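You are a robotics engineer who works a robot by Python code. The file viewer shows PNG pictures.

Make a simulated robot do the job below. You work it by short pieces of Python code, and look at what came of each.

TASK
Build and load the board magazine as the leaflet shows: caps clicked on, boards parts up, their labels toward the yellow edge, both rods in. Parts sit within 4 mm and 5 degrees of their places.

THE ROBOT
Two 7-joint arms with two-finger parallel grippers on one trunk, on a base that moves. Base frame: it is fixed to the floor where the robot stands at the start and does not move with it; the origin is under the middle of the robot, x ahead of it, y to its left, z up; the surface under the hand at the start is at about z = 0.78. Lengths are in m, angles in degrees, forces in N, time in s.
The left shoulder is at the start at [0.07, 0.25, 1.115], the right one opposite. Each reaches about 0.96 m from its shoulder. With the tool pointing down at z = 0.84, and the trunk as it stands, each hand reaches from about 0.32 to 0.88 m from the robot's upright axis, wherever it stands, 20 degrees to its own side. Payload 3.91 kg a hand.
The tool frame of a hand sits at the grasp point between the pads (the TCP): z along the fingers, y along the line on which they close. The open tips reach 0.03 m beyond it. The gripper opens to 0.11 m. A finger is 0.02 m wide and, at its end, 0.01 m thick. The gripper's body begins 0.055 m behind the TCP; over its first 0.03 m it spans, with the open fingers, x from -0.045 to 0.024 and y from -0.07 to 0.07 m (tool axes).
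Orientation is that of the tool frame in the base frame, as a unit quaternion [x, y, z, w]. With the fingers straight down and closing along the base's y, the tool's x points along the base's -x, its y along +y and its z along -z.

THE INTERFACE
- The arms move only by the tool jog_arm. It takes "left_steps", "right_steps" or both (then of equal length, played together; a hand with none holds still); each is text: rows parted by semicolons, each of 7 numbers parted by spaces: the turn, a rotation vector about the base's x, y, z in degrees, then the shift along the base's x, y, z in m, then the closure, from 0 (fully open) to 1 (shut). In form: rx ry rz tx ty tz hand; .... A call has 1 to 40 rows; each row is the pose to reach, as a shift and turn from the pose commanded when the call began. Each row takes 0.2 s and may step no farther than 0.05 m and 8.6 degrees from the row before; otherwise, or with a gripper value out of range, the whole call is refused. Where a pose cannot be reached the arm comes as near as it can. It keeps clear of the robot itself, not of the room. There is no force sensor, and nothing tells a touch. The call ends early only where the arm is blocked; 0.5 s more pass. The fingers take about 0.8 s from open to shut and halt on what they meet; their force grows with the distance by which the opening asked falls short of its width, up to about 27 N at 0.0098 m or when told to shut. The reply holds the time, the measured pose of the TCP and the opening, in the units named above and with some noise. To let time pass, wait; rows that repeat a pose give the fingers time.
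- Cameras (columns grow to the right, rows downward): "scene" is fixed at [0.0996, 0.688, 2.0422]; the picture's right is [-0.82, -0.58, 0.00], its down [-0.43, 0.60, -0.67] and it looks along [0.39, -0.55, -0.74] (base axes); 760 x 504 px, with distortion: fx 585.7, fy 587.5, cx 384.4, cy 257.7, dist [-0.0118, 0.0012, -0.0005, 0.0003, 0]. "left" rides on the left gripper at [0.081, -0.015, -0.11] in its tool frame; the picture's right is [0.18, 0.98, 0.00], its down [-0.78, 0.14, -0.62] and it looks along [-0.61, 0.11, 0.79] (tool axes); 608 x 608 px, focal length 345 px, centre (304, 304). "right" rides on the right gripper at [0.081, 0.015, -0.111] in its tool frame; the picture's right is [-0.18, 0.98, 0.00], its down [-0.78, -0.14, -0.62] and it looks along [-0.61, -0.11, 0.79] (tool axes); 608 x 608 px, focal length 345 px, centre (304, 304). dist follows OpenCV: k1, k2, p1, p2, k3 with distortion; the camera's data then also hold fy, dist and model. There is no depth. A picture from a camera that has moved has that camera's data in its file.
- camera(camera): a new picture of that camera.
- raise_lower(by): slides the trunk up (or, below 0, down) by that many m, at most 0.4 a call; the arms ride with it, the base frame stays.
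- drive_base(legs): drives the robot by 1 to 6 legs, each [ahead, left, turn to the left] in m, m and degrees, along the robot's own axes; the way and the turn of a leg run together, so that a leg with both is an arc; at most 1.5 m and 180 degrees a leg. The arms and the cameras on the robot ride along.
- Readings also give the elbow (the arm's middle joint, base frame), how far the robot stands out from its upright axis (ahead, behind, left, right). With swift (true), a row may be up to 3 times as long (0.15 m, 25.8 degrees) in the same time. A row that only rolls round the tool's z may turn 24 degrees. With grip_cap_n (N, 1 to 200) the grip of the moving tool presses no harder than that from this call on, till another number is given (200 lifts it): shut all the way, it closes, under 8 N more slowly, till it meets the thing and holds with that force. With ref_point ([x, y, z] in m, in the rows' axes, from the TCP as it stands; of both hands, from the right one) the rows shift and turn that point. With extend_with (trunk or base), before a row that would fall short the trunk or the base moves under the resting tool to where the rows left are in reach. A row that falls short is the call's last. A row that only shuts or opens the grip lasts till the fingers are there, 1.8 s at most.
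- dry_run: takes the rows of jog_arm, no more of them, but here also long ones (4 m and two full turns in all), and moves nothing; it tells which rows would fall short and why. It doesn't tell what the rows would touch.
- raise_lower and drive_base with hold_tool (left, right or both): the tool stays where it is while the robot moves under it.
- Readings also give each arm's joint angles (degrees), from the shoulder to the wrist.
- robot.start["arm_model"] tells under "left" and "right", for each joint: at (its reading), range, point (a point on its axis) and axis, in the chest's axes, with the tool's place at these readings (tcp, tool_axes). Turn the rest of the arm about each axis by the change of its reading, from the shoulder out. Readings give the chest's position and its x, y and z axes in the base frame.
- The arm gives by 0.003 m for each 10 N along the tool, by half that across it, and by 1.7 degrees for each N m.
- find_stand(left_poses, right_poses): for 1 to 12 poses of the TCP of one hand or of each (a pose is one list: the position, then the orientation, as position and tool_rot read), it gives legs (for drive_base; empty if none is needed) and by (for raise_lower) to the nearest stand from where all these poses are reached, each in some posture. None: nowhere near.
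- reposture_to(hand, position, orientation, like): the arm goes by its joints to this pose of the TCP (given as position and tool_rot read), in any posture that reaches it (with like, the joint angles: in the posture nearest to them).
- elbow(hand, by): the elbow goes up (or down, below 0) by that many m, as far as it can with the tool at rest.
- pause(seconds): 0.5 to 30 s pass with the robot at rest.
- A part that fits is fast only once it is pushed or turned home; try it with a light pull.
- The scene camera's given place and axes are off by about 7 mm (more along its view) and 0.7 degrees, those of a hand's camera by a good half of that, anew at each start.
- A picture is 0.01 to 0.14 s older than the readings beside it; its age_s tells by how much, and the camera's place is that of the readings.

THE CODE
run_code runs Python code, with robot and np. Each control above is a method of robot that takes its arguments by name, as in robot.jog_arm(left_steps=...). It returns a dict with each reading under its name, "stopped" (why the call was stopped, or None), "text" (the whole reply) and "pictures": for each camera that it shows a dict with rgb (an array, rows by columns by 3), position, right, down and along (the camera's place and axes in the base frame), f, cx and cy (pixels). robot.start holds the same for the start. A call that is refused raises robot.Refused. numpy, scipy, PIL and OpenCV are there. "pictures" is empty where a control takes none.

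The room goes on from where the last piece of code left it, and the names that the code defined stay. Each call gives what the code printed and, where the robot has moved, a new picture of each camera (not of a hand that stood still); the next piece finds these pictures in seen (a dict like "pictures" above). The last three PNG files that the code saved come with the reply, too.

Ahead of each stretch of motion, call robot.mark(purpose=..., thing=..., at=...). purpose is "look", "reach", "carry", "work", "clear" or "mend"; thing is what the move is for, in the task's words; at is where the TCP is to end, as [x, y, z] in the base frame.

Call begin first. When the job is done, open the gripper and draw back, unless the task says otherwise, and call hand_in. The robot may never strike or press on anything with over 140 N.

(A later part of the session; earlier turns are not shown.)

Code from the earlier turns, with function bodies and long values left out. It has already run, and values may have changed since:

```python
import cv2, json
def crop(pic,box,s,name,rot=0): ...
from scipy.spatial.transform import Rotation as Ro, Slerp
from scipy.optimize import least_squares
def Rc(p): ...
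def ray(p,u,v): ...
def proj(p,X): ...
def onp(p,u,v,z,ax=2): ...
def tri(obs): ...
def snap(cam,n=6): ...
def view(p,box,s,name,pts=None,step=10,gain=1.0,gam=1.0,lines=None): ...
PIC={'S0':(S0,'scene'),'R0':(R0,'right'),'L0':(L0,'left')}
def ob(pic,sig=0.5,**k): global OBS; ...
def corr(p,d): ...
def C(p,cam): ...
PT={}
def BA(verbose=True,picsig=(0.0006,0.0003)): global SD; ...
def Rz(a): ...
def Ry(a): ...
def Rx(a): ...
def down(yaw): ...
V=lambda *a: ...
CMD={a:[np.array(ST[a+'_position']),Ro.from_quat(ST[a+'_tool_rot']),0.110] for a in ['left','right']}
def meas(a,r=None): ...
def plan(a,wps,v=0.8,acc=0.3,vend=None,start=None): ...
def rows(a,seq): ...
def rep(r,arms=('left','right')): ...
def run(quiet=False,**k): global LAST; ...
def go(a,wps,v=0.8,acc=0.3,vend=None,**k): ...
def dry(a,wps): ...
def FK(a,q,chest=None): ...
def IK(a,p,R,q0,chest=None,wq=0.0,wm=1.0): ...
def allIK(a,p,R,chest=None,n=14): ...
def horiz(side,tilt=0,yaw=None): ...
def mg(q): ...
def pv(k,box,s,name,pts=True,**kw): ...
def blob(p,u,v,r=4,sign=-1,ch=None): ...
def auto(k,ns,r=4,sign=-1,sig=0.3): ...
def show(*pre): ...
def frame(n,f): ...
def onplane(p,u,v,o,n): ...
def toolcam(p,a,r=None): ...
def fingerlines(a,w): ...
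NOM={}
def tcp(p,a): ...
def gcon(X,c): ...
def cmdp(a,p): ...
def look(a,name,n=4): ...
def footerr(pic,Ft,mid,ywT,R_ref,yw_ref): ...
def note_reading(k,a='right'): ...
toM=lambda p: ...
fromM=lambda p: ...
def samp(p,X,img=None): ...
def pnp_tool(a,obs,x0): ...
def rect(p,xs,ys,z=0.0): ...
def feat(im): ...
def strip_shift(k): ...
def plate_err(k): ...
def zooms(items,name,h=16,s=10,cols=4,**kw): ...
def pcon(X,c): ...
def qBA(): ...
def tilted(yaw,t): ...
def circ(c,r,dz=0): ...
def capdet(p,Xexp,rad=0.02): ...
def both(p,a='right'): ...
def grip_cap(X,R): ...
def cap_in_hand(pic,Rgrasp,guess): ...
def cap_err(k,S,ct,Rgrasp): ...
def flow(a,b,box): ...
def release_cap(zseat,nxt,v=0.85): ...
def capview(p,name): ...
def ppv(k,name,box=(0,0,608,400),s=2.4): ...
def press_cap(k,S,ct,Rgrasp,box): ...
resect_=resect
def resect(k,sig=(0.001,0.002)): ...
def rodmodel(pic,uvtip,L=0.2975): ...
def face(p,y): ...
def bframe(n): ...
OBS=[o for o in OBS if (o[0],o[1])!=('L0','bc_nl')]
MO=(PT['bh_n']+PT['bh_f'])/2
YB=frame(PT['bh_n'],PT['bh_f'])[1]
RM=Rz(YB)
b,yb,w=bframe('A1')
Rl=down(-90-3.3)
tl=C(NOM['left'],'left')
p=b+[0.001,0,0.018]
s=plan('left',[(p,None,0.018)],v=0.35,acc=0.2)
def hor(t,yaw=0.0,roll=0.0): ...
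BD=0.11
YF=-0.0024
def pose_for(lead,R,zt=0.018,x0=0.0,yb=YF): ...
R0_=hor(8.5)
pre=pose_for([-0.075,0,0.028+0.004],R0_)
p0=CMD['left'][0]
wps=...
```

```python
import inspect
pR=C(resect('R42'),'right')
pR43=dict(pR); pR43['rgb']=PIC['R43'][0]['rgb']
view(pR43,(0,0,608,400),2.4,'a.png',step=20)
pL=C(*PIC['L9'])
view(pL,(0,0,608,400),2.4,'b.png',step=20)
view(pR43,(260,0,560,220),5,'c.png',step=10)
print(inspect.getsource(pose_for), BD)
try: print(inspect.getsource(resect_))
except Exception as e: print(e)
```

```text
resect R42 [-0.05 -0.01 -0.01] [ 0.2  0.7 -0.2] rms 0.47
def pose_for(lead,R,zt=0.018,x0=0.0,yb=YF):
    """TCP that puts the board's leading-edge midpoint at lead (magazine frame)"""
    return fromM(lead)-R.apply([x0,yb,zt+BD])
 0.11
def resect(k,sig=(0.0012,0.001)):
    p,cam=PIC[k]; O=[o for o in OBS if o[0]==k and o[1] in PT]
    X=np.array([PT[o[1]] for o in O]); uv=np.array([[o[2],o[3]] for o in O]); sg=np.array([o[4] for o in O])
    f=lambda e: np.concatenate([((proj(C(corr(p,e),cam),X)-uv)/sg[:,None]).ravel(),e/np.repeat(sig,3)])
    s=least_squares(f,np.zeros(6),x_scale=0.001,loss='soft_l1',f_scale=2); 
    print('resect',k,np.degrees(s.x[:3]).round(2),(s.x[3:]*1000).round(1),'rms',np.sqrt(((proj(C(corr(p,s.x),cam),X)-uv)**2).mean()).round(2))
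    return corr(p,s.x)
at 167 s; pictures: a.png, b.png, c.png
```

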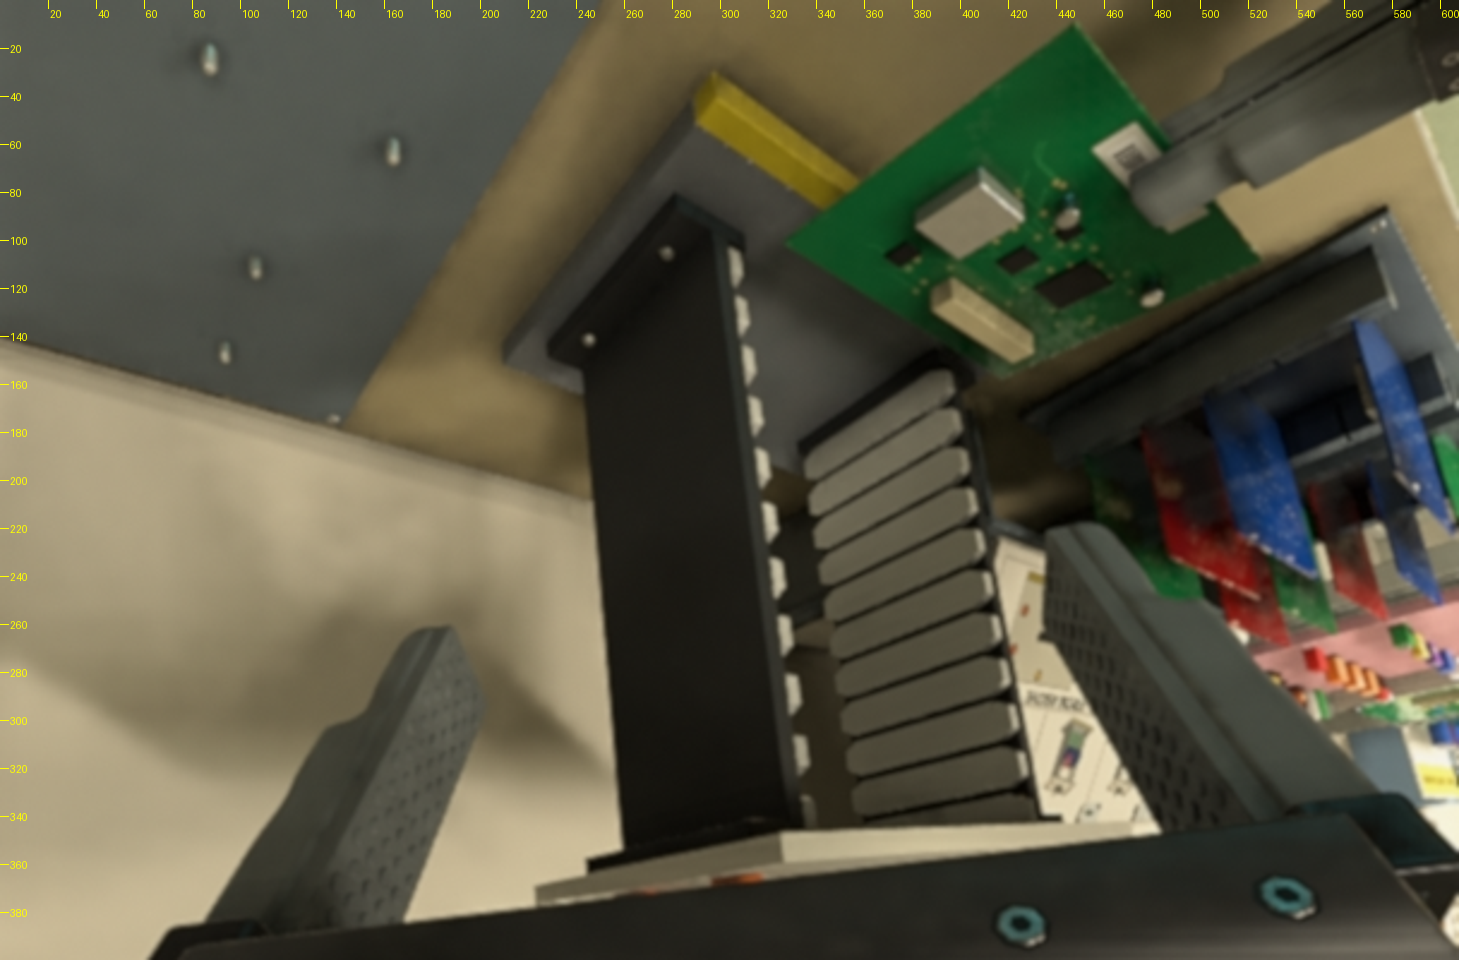

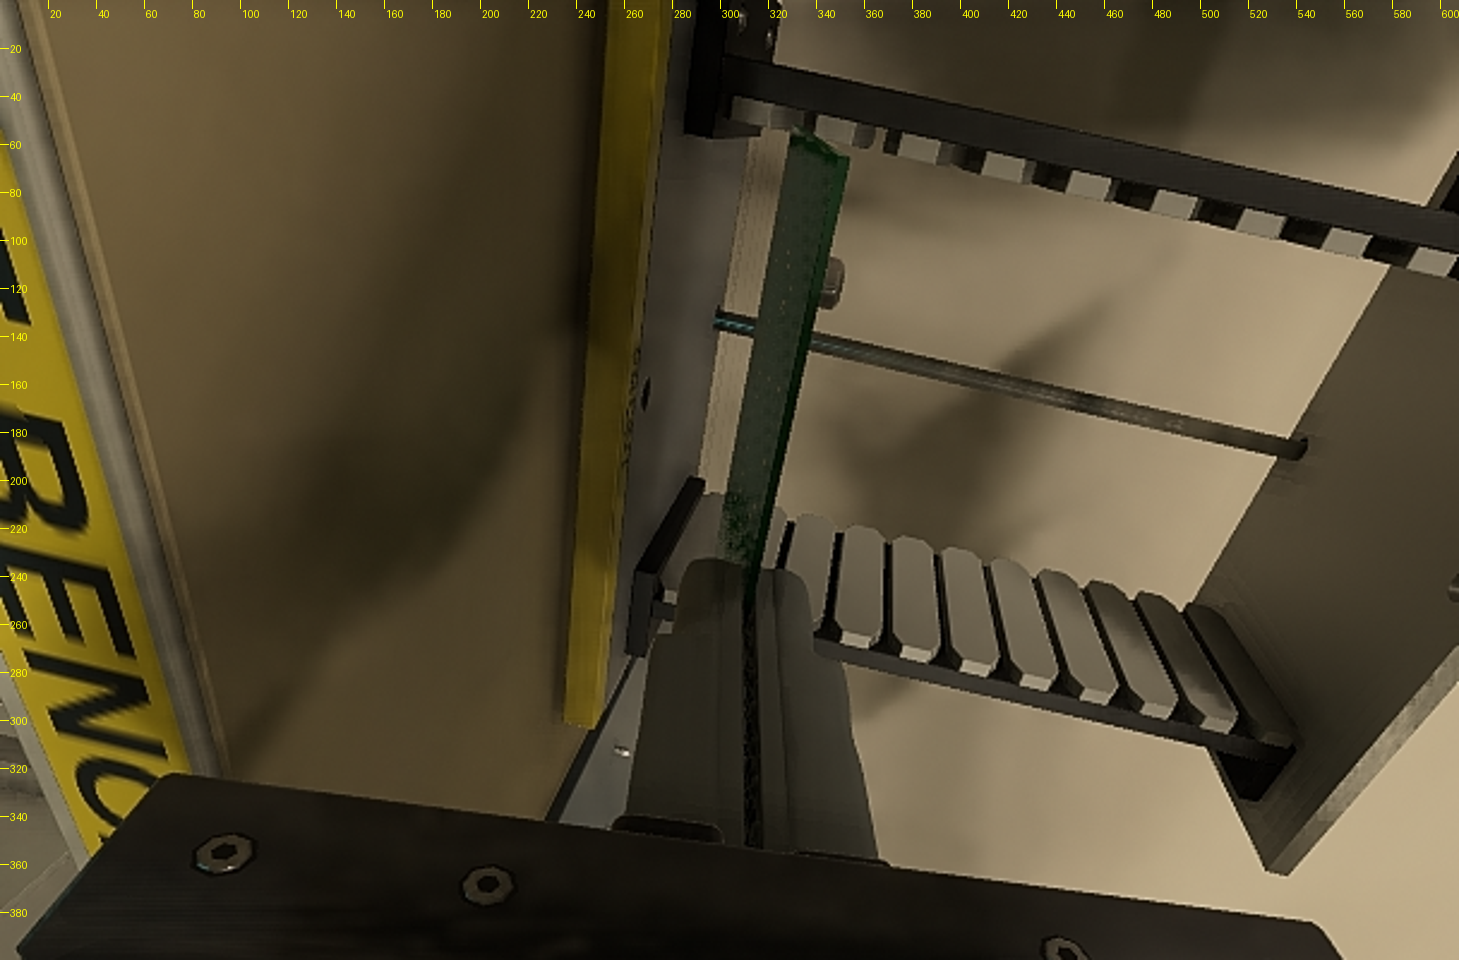

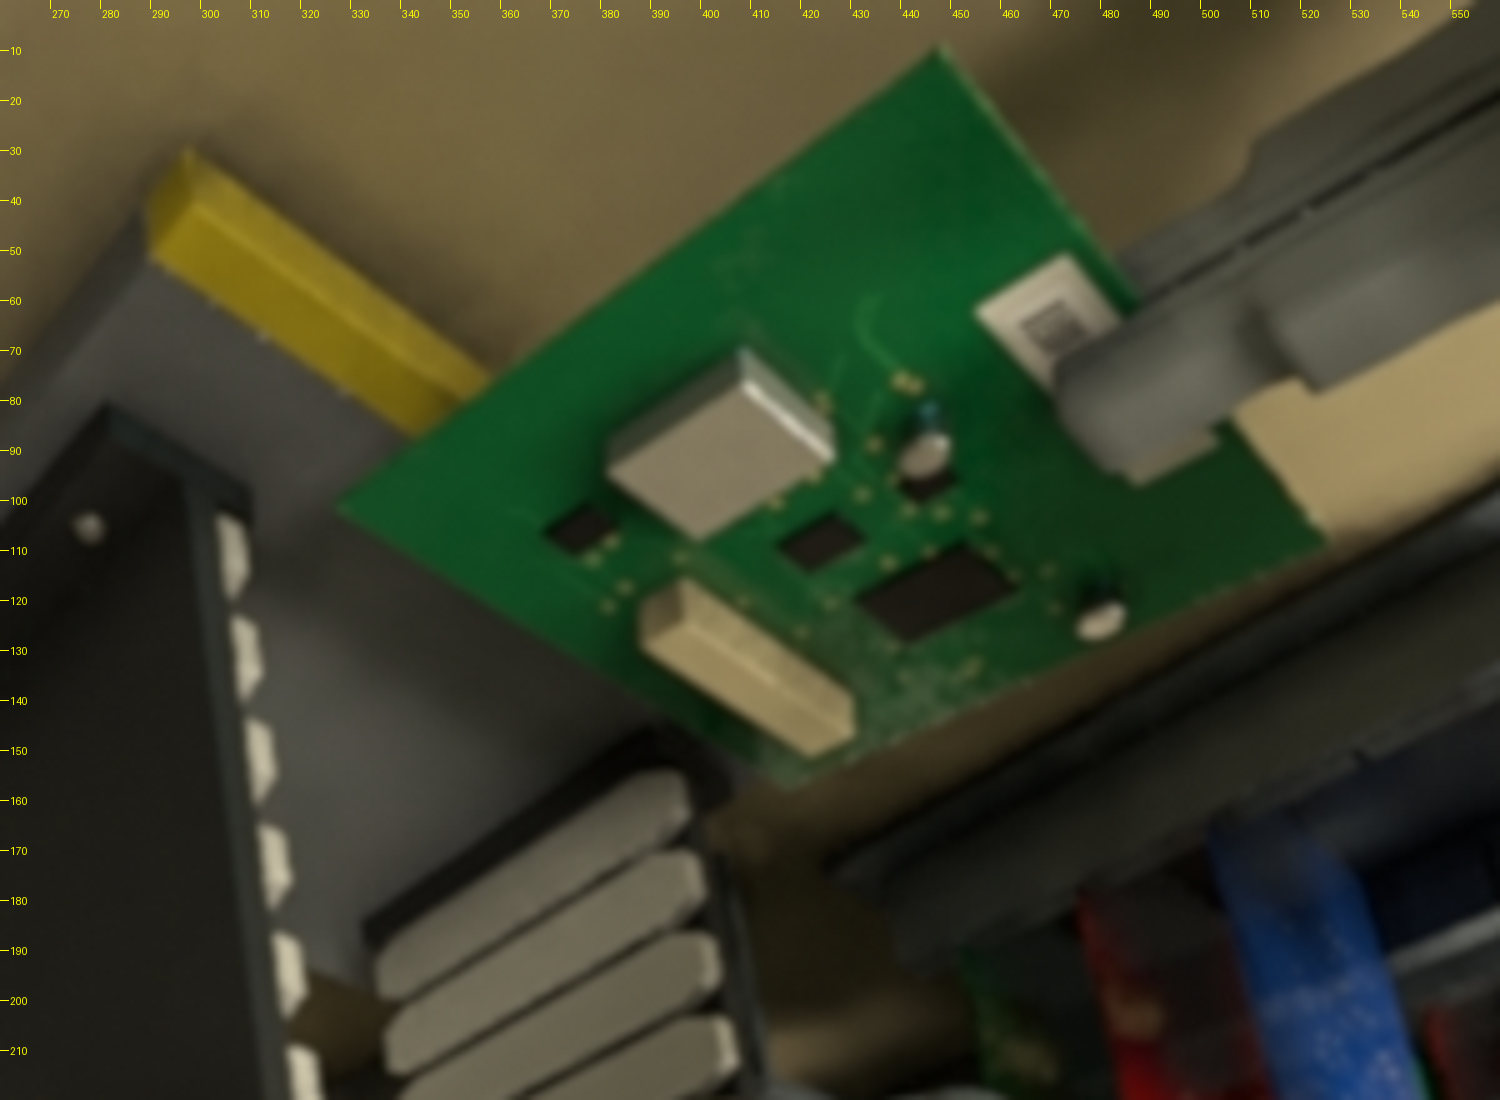

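```python
print([o for o in OBS if o[0] in('L9','R42','L8')])
view(pL,(280,20,400,100),12,'a.png',step=5,gain=1.6,gam=0.8)
view(pL,(250,190,400,310),9,'b.png',step=5,gain=1.6,gam=0.8)
view(pR43,(290,80,430,200),10,'c.png',step=5,gain=1.4,gam=0.8)
```

```text
[('R42', 'bh_n', np.float64(363.52), np.float64(115.82), 0.3), ('R42', 'bp_nr', np.float64(277.83), np.float64(104.47), 0.3), ('R42', 'bp_fr', np.float64(245.5), np.float64(140.74), 0.3), ('R42', 'bc_nl', 436.2, 141.2, 0.5), ('R42', 'bc_fr', 209.8, 151, 0.5), ('R42', 'bc_nr', 298.5, 41.5, 0.5), ('R42', 'P_nr', 326, 357.8, 0.5), ('R42', 'ts_fl', 139.3, 174.2, 0.5), ('R42', 'A0r', 581.5, 197, 0.7), ('R42', 'A1r', 546, 209.8, 0.7), ('R42', 'A2r', 514.7, 221, 0.7), ('R42', 'A3r', 487.8, 231.3, 0.7), ('R42', 'A2l', 549.3, 241.8, 0.7), ('R42', 'A3l', 524, 249, 0.7), ('R42', 'A1l', 576, 232, 0.7), ('R42', 'A0l', 606, 222.5, 0.7), ('R42', 'B3l', 557.3, 263.7, 0.7), ('R42', 'B2l', 578.5, 258, 0.7), ('R42', 'B1l', 601, 252, 0.7), ('R42', 'B4l', 538, 269.3, 0.7)]
at 167 s; pictures: a.png, b.png, c.png
```

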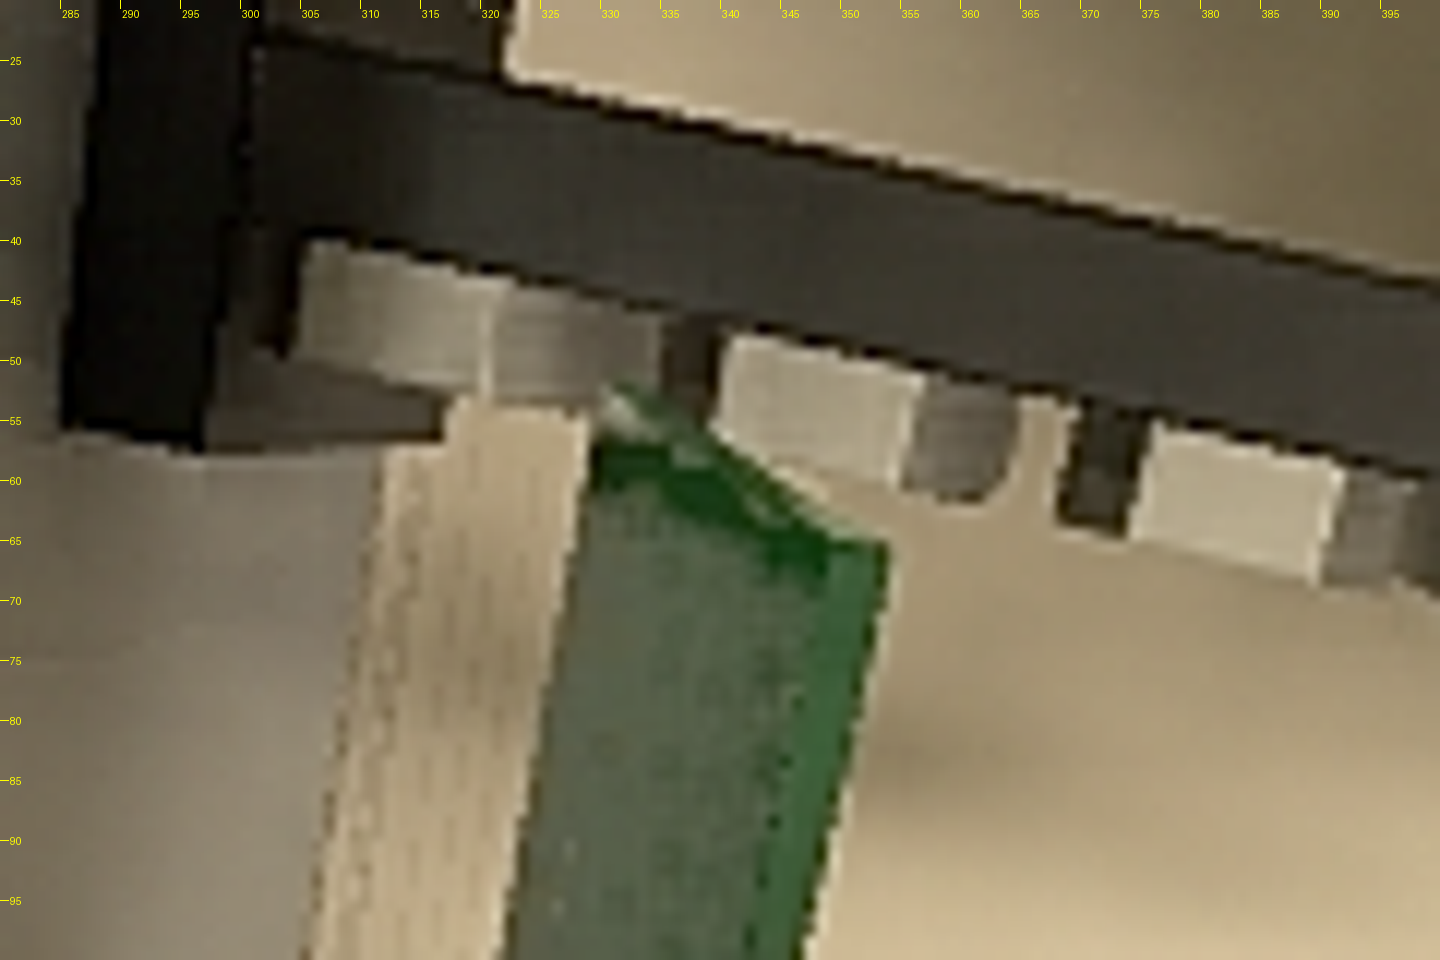

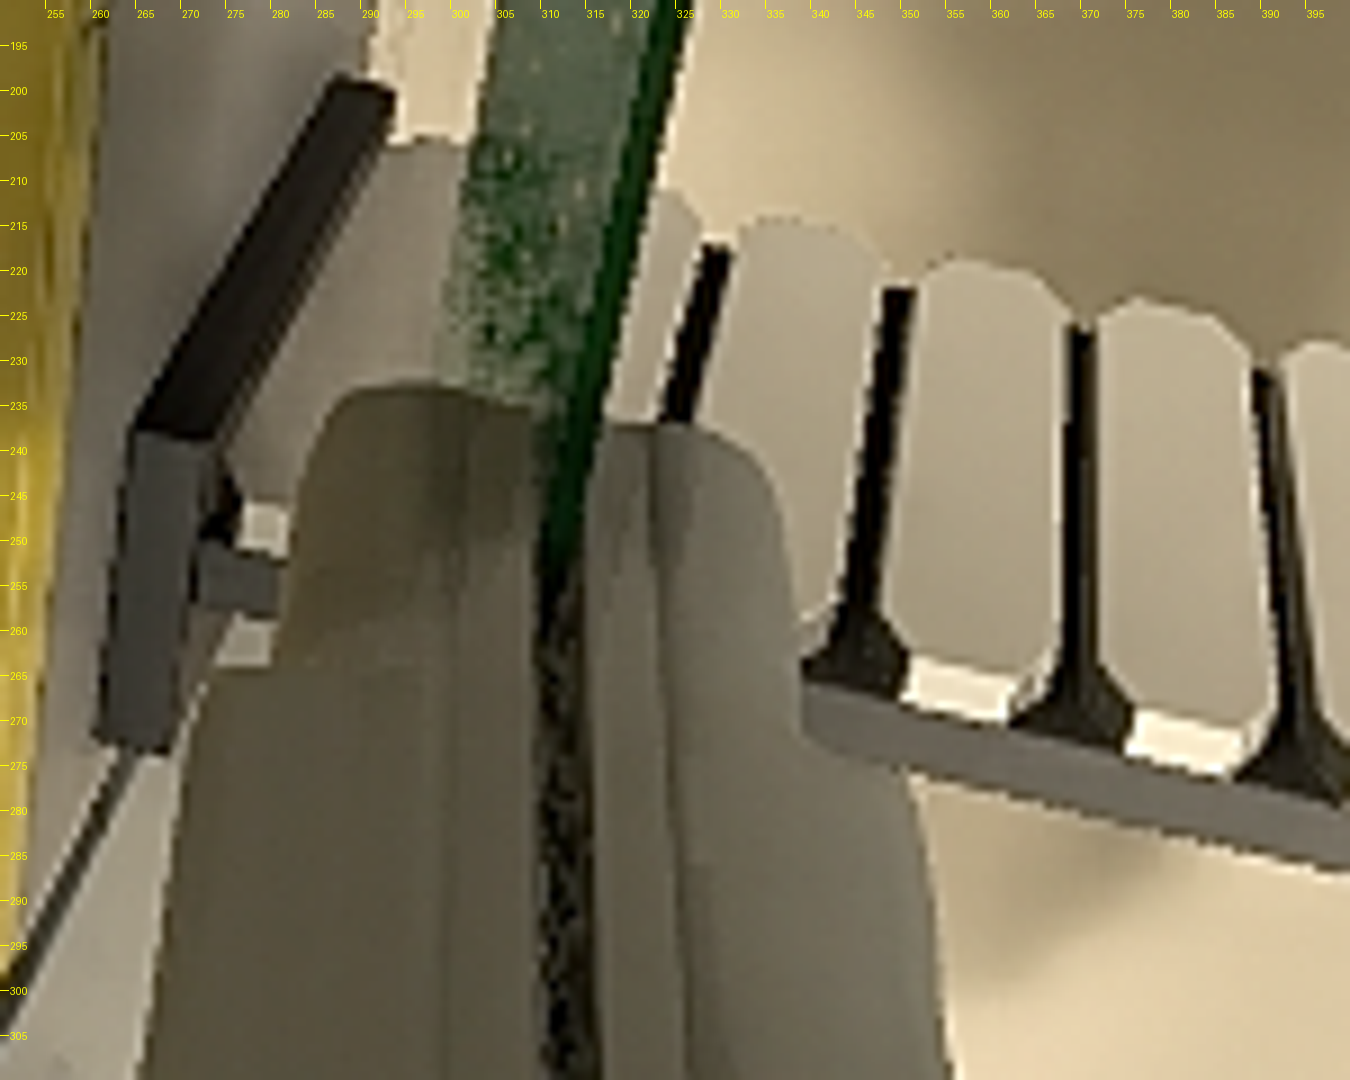

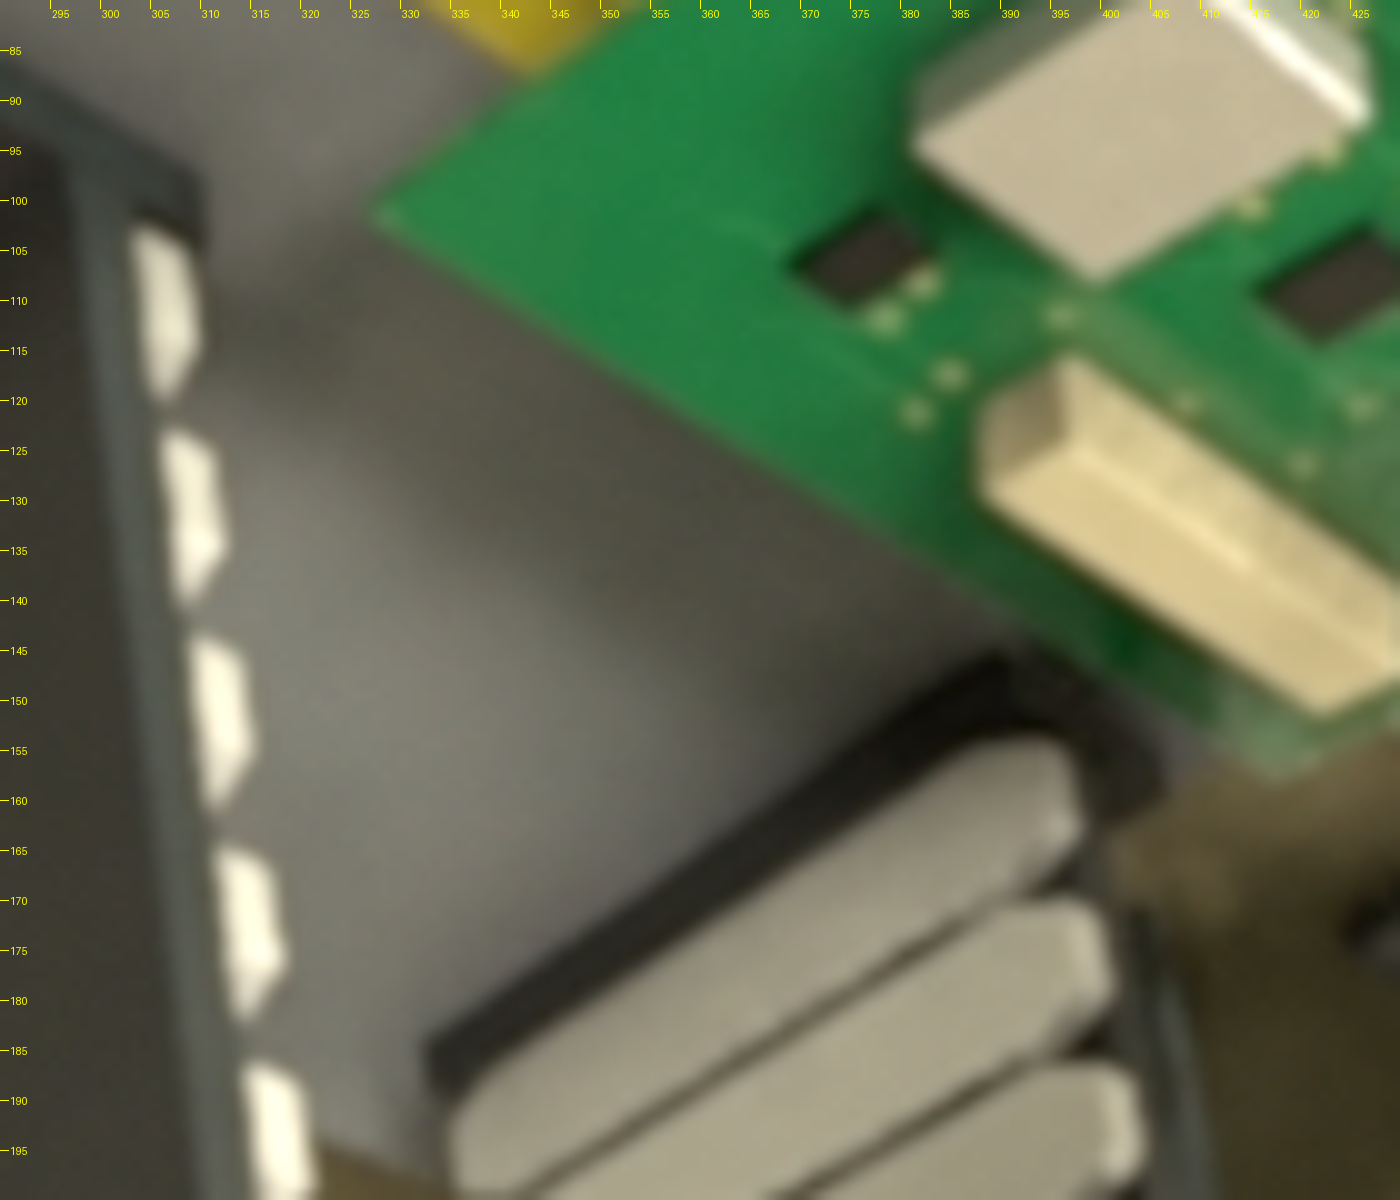

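```python
view(pL,(420,50,608,130),8,'a.png',step=5,gain=1.6,gam=0.8)
view(pL,(400,240,560,380),8,'b.png',step=5,gain=1.6,gam=0.8)
view(pL,(225,100,325,320),5,'c.png',step=10,gain=1.6,gam=0.8)
print(tl.keys() if isinstance(tl,dict) else tl)
```

```text
dict_keys(['position', 'right', 'down', 'along', 'f', 'cx', 'cy'])
at 167 s; pictures: a.png, b.png, c.png
```

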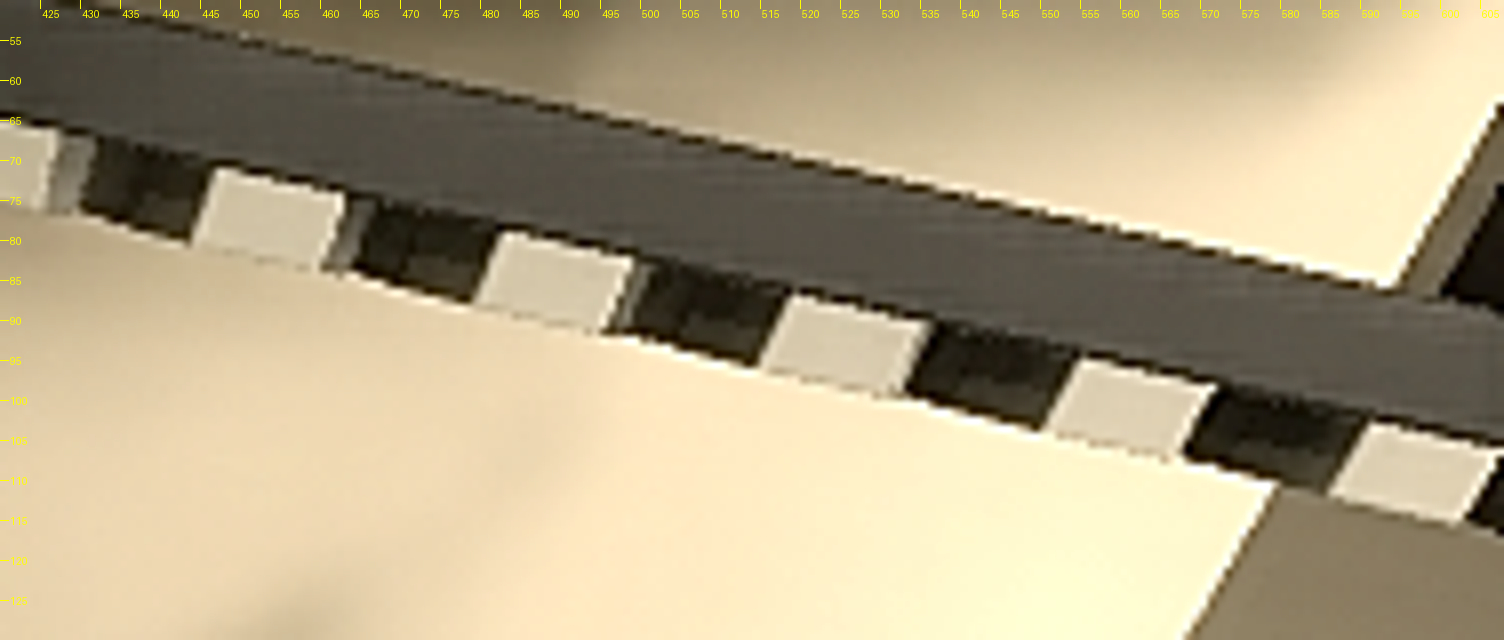

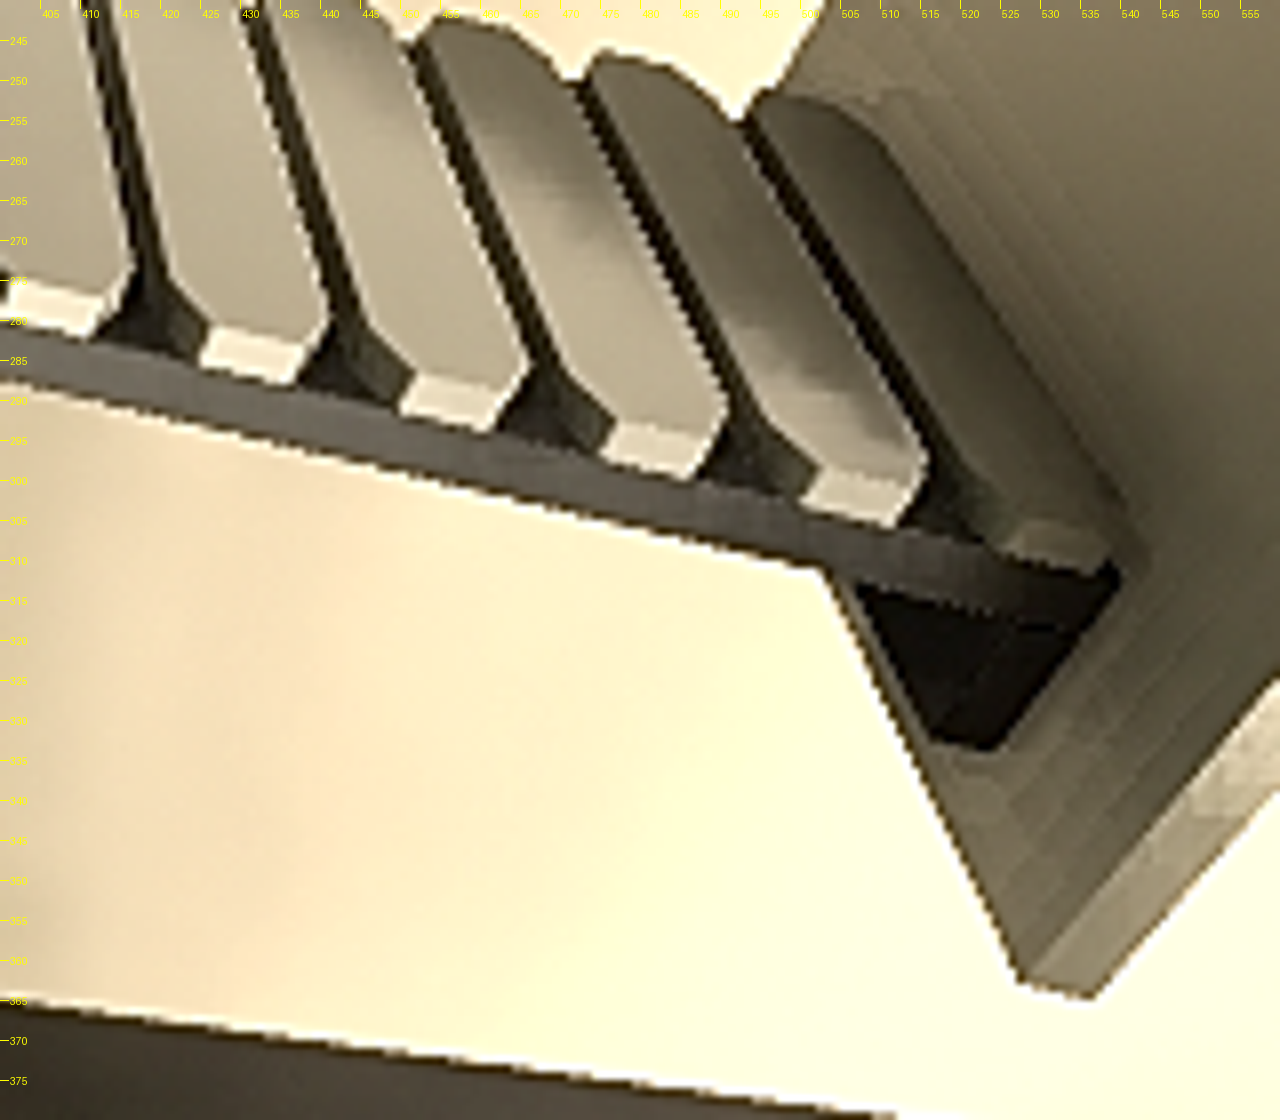

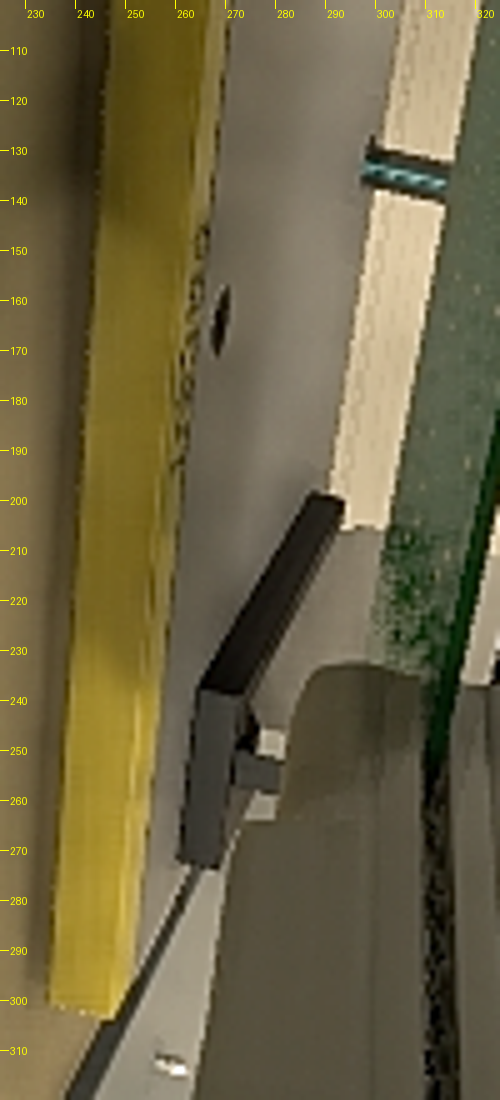

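```python
Lr={0:[(305.5,40),(321.7,43.3),(320,52.8),(304,49.7)],1:[(340.5,47.5),(357,51),(355.5,60.5),(339,57)],2:[(375.7,55.2),(392,58.7),(390,68.2),(374,64.8)],
4:[(446.7,70.7),(463.3,74.2),(460.3,83.6),(444,80.3)],5:[(482.5,78.5),(499.2,82),(495.5,91.5),(479,87.8)],6:[(518.8,86.5),(535.8,90),(531.5,99.5),(514.8,96)],7:[(555,94.5),(572,98),(567,107.5),(550.3,103.8)]}
Rr={9:[(500,303),(511.7,305.7),(514.5,300.5),(502.5,298)],8:[(474.8,297.5),(486.3,299.8),(489,295),(477,292.5)],7:[(449.7,291.7),(461.3,294),(463.5,289),(451.7,286.5)],6:[(424.8,285.7),(436.7,288.3),(438.7,283.3),(426,280.5)],5:[(400.3,280),(411.7,282.7),(413.5,277.5),(401,275)],4:[(375,274),(386.5,276.5),(388,271.5),(376,268.8)],3:[(350,268),(361.8,270.7),(363,265.5),(351,263)]}
def ribc(g,side,k):
    z=g['z0']-0.011+0.022*k; h=g['hf']/2; yw=g['yc']+side*g['yi']; yr=g['yc']+side*g['yr']; x=g['xf']
    return np.array([[x,yw,z-h],[x,yw,z+h],[x,yr,z+h],[x,yr,z-h]])
G0=dict(z0=0.028,hf=0.0105,yi=0.0745,yr=0.069,yc=0.0,xf=-0.05)
GS=dict(z0=0.001,hf=0.003,yi=0.003,yr=0.003,yc=0.0005,xf=0.0005)
Pm,Rm=meas('left')
def boardpts(b):
    # b: x0,y0,zt,rx,ry,rz,D,W in tool frame; order: lead-left,lead-right,front-left,front-right
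    Rb=Ro.from_rotvec(b[3:6]); D,W=b[6],b[7]
    return lambda s,lead,top: np.array(b[:3])+Rb.apply([s*W/2,top*0.0008,lead*D])
pL0=PIC['L9'][0]; pR0=PIC['R42'][0]
Tp,TR=tcp(pL0,'left')
O42=[o for o in OBS if o[0]=='R42' and o[1] in PT and o[1]!='A1r' or False]
O42=[o for o in OBS if o[0]=='R42' and o[1] in PT]
def res(x,ret=False):
    eL,eR,g_,b=x[:6],x[6:12],x[12:18],x[18:26]
    g={k:G0[k]+g_[i] for i,k in enumerate(G0)}
    qL=corr(pL0,eL); cL=C(qL,'left'); cR=C(corr(pR0,eR),'right'); tp,tr=tcp(qL,'left')
    r=[]
    for side,D_ in((1,Lr),(-1,Rr)):
        for k,uv in D_.items(): r+=list(((proj(cL,fromM(ribc(g,side,k)))-np.array(uv))/0.5).ravel())
    r+=list((proj(cL,PT['bh_n'])[0]-[269,164])/0.5)+list((proj(cL,PT['bh_f'])[0]-[298,134])/0.7)+list((proj(cL,PT['P_nr'])[0]-[536.5,364.7])/1.5)
    for o in O42: r+=list((proj(cR,PT[o[1]])[0]-o[2:4])/o[4])
    f=boardpts(b); Wd=lambda *a: tp+tr.apply(f(*a))
    for a,uv in [((-1,1,1),(327,101.7)),((1,1,1),(417.5,158.2)),((-1,0,1),(448,9)),((1,0,1),(525.7,108.3))]: r+=list((proj(cR,Wd(*a))[0]-uv)/0.6)
    for a,uv in [((1,0,1),(354.2,65.5)),((1,0,-1),(349.5,64.7)),((1,1,-1),(330.3,51.8))]: r+=list((proj(cL,Wd(*a))[0]-uv)/0.6)
    for a,uv in [((0.0,0,1),None)]: pass
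    # label edge (top face) through (317,236); leading edge (bottom face) through (301,215)
    for (lead,top),uv in [((0,1),(317,235)),((1,-1),(302.2,205))]:
        A,B=proj(cL,[Wd(1,lead,top),Wd(-1,lead,top)]); d=(B-A)/np.linalg.norm(B-A); r.append(np.cross(d,np.array(uv)-A)/0.6)
    r+=list(eL/np.repeat([0.002,0.0012],3))+list(eR/np.repeat([0.0012,0.001],3))+[g_[i]/GS[k] for i,k in enumerate(G0)]
    r+=[b[0]/0.003,(b[1]-YF)/0.001,(b[2]-0.018)/0.003,b[3]/0.03,b[4]/0.02,b[5]/0.02,(b[7]-0.146)/0.0005]
    if ret: return g,cL,cR,tp,tr,Wd,np.array(r)
    return np.array(r)
x0=np.concatenate([np.zeros(18),[0,YF,0.018,0,0,0,0.11,0.146]])
s=least_squares(res,x0,x_scale=0.001,loss='soft_l1',f_scale=2)
g,cL,cR,tp,tr,Wd,r=res(s.x,True)
print('eL',np.degrees(s.x[:3]).round(2),(s.x[3:6]*1e3).round(1),'eR',np.degrees(s.x[6:9]).round(2),(s.x[9:12]*1e3).round(1))
print({k:round(v,4) for k,v in g.items()}); b=s.x[18:]; print('board',(b[:3]*1e3).round(1),np.degrees(b[3:6]).round(2),b[6:].round(4))
for a in [(1,1,0),(-1,1,0),(1,0,0),(-1,0,0)]: print(a,(toM(Wd(*a))*1e3).round(1))
print('tcp',tp,(tp-CMD['left'][0])*1e3,(tr*CMD['left'][1].inv()).as_rotvec(degrees=True))
print(r.round(1))
```

```text
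eL [-0.14 -0.01  0.12] [-0.7 -0.   0.6] eR [-0.07 -0.02 -0.01] [ 0.1  0.6 -0.2]
{'z0': np.float64(0.0283), 'hf': np.float64(0.0103), 'yi': np.float64(0.074), 'yr': np.float64(0.0691), 'yc': np.float64(0.0003), 'xf': np.float64(-0.0502)}
board [ 0.7 -1.  16.8] [-0.1   0.15  0.06] [0.1099 0.1458]
(1, 1, 0) [-76.9  71.8  31.9]
(-1, 1, 0) [-76.9 -74.   31.1]
(1, 0, 0) [-185.6   71.7   48.3]
(-1, 0, 0) [-185.5  -74.1   47.4]
tcp [ 0.4849 -0.156   0.8451] [-0.8442 -1.8098 -1.8722] [ 0.2559  0.1619 -0.1263]
[ 0.2 -0.9  0.5 -0.3  0.7  0.3  0.4 -0.7  0.4 -0.4  0.3 -0.2 -0.9  0.2 -0.3  0.   0.5 -0.3  1.  -0.  -0.2  0.2 -0.8 -0.2  0.6 -0.   0.7  0.3 -0.5
  0.3 -0.8 -0.3  0.5  0.1  0.6  0.5 -0.2  0.2 -0.3  0.3 -0.3 -0.1 -0.6  0.4 -1.2 -0.2 -1.  -0.5 -0.5 -0.2 -0.6  0.3 -0.9 -0.4 -0.9 -0.4 -0.1  0.1
  0.1  0.3  0.7  1.8  0.8  1.2 -0.1 -0.7  0.4  0.2  0.7  0.8  0.9  0.3 -0.1 -0.9  0.1  0.   0.8  0.9  0.8  0.4 -0.4 -0.6 -0.8 -0.3 -0.2  0.5  1.6
  0.5 -1.3 -0.9 -0.8 -0.8 -0.3  0.2  1.2 -0.3 -0.5 -0.6 -0.2 -0.1  0.4  0.4  0.9  0.4 -0.  -0.2 -0.5 -0.2  0.2  0.7  0.8  0.2 -0.4  0.8 -0.1 -2.9
 -0.4  0.7 -3.5  0.7  0.6  0.9  2.  -0.6  0.2 -1.2 -1.2  0.8 -0.  -0.3  0.8  0.  -1.  -0.1  0.2 -1.7  0.3 -0.9  0.5 -0.5  0.  -0.5 -0.5 -0.7  0.5
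 -0.  -0.1  0.9 -0.6  1.1  0.4  1.   0.2  1.1  0.4  0.9 -0.2  0.6 -0.7 -1.2 -0.6 -0.9  0.2  0.4  0.3  0.4  0.2  0.4 -0.5 -0.2  0.7 -0.6 -0.3  0.7
 -1.3 -0.1  1.  -0.6 -0.   0.5 -1.1 -0.2 -0.1  0.1  0.6 -0.2  0.3 -0.1 -0.2  0.   0.6 -0.4  0.2  1.4 -0.4 -0.1  0.1  0.  -0.4]
at 167 s; pictures: none, as the robot has not moved
```

```python
from scipy.ndimage import map_coordinates, gaussian_filter
G=dict(g); 
print([ (toM(onplane(cL,u,v,fromM([G['xf'],0,0]),RM.apply([1,0,0])))*1e3).round(1) for u,v in [(322,26.5),(400,43.5),(594,86),(450,298.5),(502,311)]])
G['yo']=0.0825
BT=b.copy()
def wall_edges():
    E=[]
    for side in (1,-1):
        for k in range(11):
            c=ribc(G,side,k)
            for i in range(4): E.append((c[i],c[(i+1)%4],3 if i%2==0 else 2))
    return E
def edge_find(img,p,n,rad=2.5):
    t=np.arange(-rad-1,rad+1.01,0.25); d=np.array([-n[1],n[0]])
    pr=np.mean([[map_coordinates(img[...,c],[(p[1]+t*n[1]+o*d[1])-.5,(p[0]+t*n[0]+o*d[0])-.5],order=1) for c in range(3)] for o in(-.7,0,.7)],0)
    gr=np.linalg.norm(pr[:,4:]-pr[:,:-4],axis=0); tt=t[2:-2]
    j=np.argmax(gr*np.exp(-(tt/(2.2*rad))**2))
    if j<2 or j>len(gr)-3: return None
    w=np.clip(gr[max(0,j-4):j+5]-0.5*gr[j],0,None); 
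    return (w@tt[max(0,j-4):j+5])/w.sum(),gr[j]
def in_poly(P,poly): return cv2.pointPolygonTest(np.array(poly,np.float32),(float(P[0]),float(P[1])),True)
import cv2
def fitL(name,bt=None,mask_board=True,draw=None,quiet=False):
    p0=PIC[name][0]; img=p0['rgb'].astype(float); bt=BT if bt is None else bt
    fing=[(255,345),(268,262),(280,228),(340,232),(356,272),(368,360),(608,390),(608,608),(0,608),(0,440),(62,318)]
    f=boardpts(bt); bp=proj(tl,[f(1,0,1),f(1,1,-1),f(-1,1,-1),f(-1,0,1),f(1,0,-1)]); hull=cv2.convexHull(bp.astype(np.float32))[:,0]
    e=np.zeros(6)
    for it,rad in enumerate((4,2.5,1.5)):
        c=C(corr(p0,e),'left'); M=[]
        for A,B,n_ in wall_edges():
            for t in (np.arange(n_)+1)/(n_+1):
                X=fromM(A+(B-A)*t)
                if (X-c['position'])@c['along']<0.03: continue
                uv=proj(c,X)[0]; d=proj(c,fromM(B))[0]-proj(c,fromM(A))[0]; d/=np.linalg.norm(d); n=np.array([-d[1],d[0]])
                if not(6<uv[0]<602 and 6<uv[1]<602) or in_poly(uv,fing)>-3 or (mask_board and in_poly(uv,hull)>-4): continue
                q=edge_find(img,uv,n,rad)
                if q and q[1]>12: M.append((X,uv+q[0]*n,n))
        X=np.array([m[0] for m in M]); U=np.array([m[1] for m in M]); N=np.array([m[2] for m in M])
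        fr=lambda e: np.concatenate([((proj(C(corr(p0,e),'left'),X)-U)*N).sum(1)/0.6,(e-EL0)/np.repeat([0.002,0.0012],3)])
        s=least_squares(fr,e,x_scale=0.001,loss='cauchy',f_scale=1.0); e=s.x
    q=corr(p0,e); c=C(q,'left'); tp,tr=tcp(q,'left')
    rr=s.fun[:-6]*0.6
    if not quiet: print(name,'n',len(M),'med res',np.median(abs(rr)).round(2),'e',np.degrees(e[:3]).round(2),(e[3:]*1e3).round(1),'tcp-cmd(M) mm',(RM.inv().apply(tp-CMD['left'][0])*1e3).round(1),'deg',RM.inv().apply((tr*CMD['left'][1].inv()).as_rotvec(degrees=True)).round(2))
    return c,tp,tr
EL0=np.array([*np.radians([-0.1,0,0.1]),0,0,0])
def bstate(tp,tr,bt=None):
    f=boardpts(BT if bt is None else bt); P={a:toM(tp+tr.apply(f(*a,0)))*1e3 for a in [(1,1),(-1,1),(1,0),(-1,0)]}
    for nm,l in (('lead',1),('label',0)):
        m=(P[1,l]+P[-1,l])/2; print(nm,'mid',(m-[0,G['yc']*1e3,0]).round(1),'left-right dx,dz',(P[1,l]-P[-1,l])[[0,2]].round(1))
    return P
c,tp,tr=fitL('L9'); bstate(tp,tr)
# board in the calibrated left camera, tool frame
f=boardpts(BT); print(proj(tl,[f(1,0,1),f(1,0,-1),f(1,1,-1)]),proj(cL,[Wd(1,0,1),Wd(1,0,-1),Wd(1,1,-1)]))
```

```text
[array([-50.2,  82.1,  20.8]), array([-50.2,  82.1,  68.4]), array([-50.2,  82.1, 184.6]), array([-50.2, -80.7, 169.5]), array([-50.2, -80.9, 215.7])]
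L9 n 155 med res 0.13 e [-0.28 -0.04  0.08] [-0.6 -0.7  0.2] tcp-cmd(M) mm [-0.9 -1.4 -1.9] deg [ 0.22  0.2  -0.27]
lead mid [-77.   -1.3  31.4] left-right dx,dz [0.3 0.8]
label mid [-185.7   -1.1   47.8] left-right dx,dz [0.3 0.8]
[[354.3284  65.7216]
 [349.1709  64.5796]
 [330.7081  51.4249]] [[354.3284  65.7216]
 [349.1709  64.5796]
 [330.7081  51.4249]]
at 167 s; pictures: none, as the robot has not moved
```

```python
G['yc']=0.0004
def aim(lead,R,tp,tr,bt=None,rot_gain=1.0):
    """commanded pose so that the board's leading-edge midpoint comes to lead (M, y from the slot's middle), given the last fitted tool pose"""
    bt=BT if bt is None else bt; f=boardpts(bt); Rb=Ro.from_rotvec(bt[3:6])
    Rt=R*Rb.inv(); P=fromM(np.array(lead)+[0,G['yc'],0])-Rt.apply(f(0,1,0))
    dR=Ro.from_rotvec(rot_gain*(CMD['left'][1]*tr.inv()).as_rotvec())
    return P+(CMD['left'][0]-tp),dR*Rt
P,R=aim([-0.0535,0,0.0295],hor(8.5),tp,tr)
print(P,(R*CMD['left'][1].inv()).as_rotvec(degrees=True))
robot.mark(purpose='carry',thing='green board',at=P.tolist())
go('left',[(P,R,None)],v=0.25,acc=0.15)
look('left','L10'); c,tp,tr=fitL('L10'); bstate(tp,tr)
view(c,(280,0,400,80),12,'a.png',step=5,gain=1.6,gam=0.8)
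```

```text
[ 0.5093 -0.1544  0.8449] [-0.3004 -0.0788  0.1283]
t 167.8 stopped None
left [ 0.5078 -0.1549  0.844 ] err mm [-1.5 -0.5 -0.9] deg [ 0.11  0.13 -0.18] w 0.0005 q [46.1, 12.3, -115.1, 95.7, -38.8, -96.6, 23.4] elb [0.3888, 0.1908, 1.0247]
L10 camTCP [ 0.5076 -0.1559  0.8442] -cmd mm [-1.6 -1.6 -0.7] deg [ 0.27  0.22 -0.25] age 0.038
L10 n 143 med res 0.13 e [-0.14  0.05 -0.06] [-0.  -0.8 -0.9] tcp-cmd(M) mm [-2.  -0.7 -0.8] deg [ 0.16  0.21 -0.38]
lead mid [-54.6   0.4  30.6] left-right dx,dz [ 0.3 -0.2]
label mid [-163.3    0.6   46.9] left-right dx,dz [ 0.3 -0.2]
at 168 s; pictures: scene, left, a.png
```

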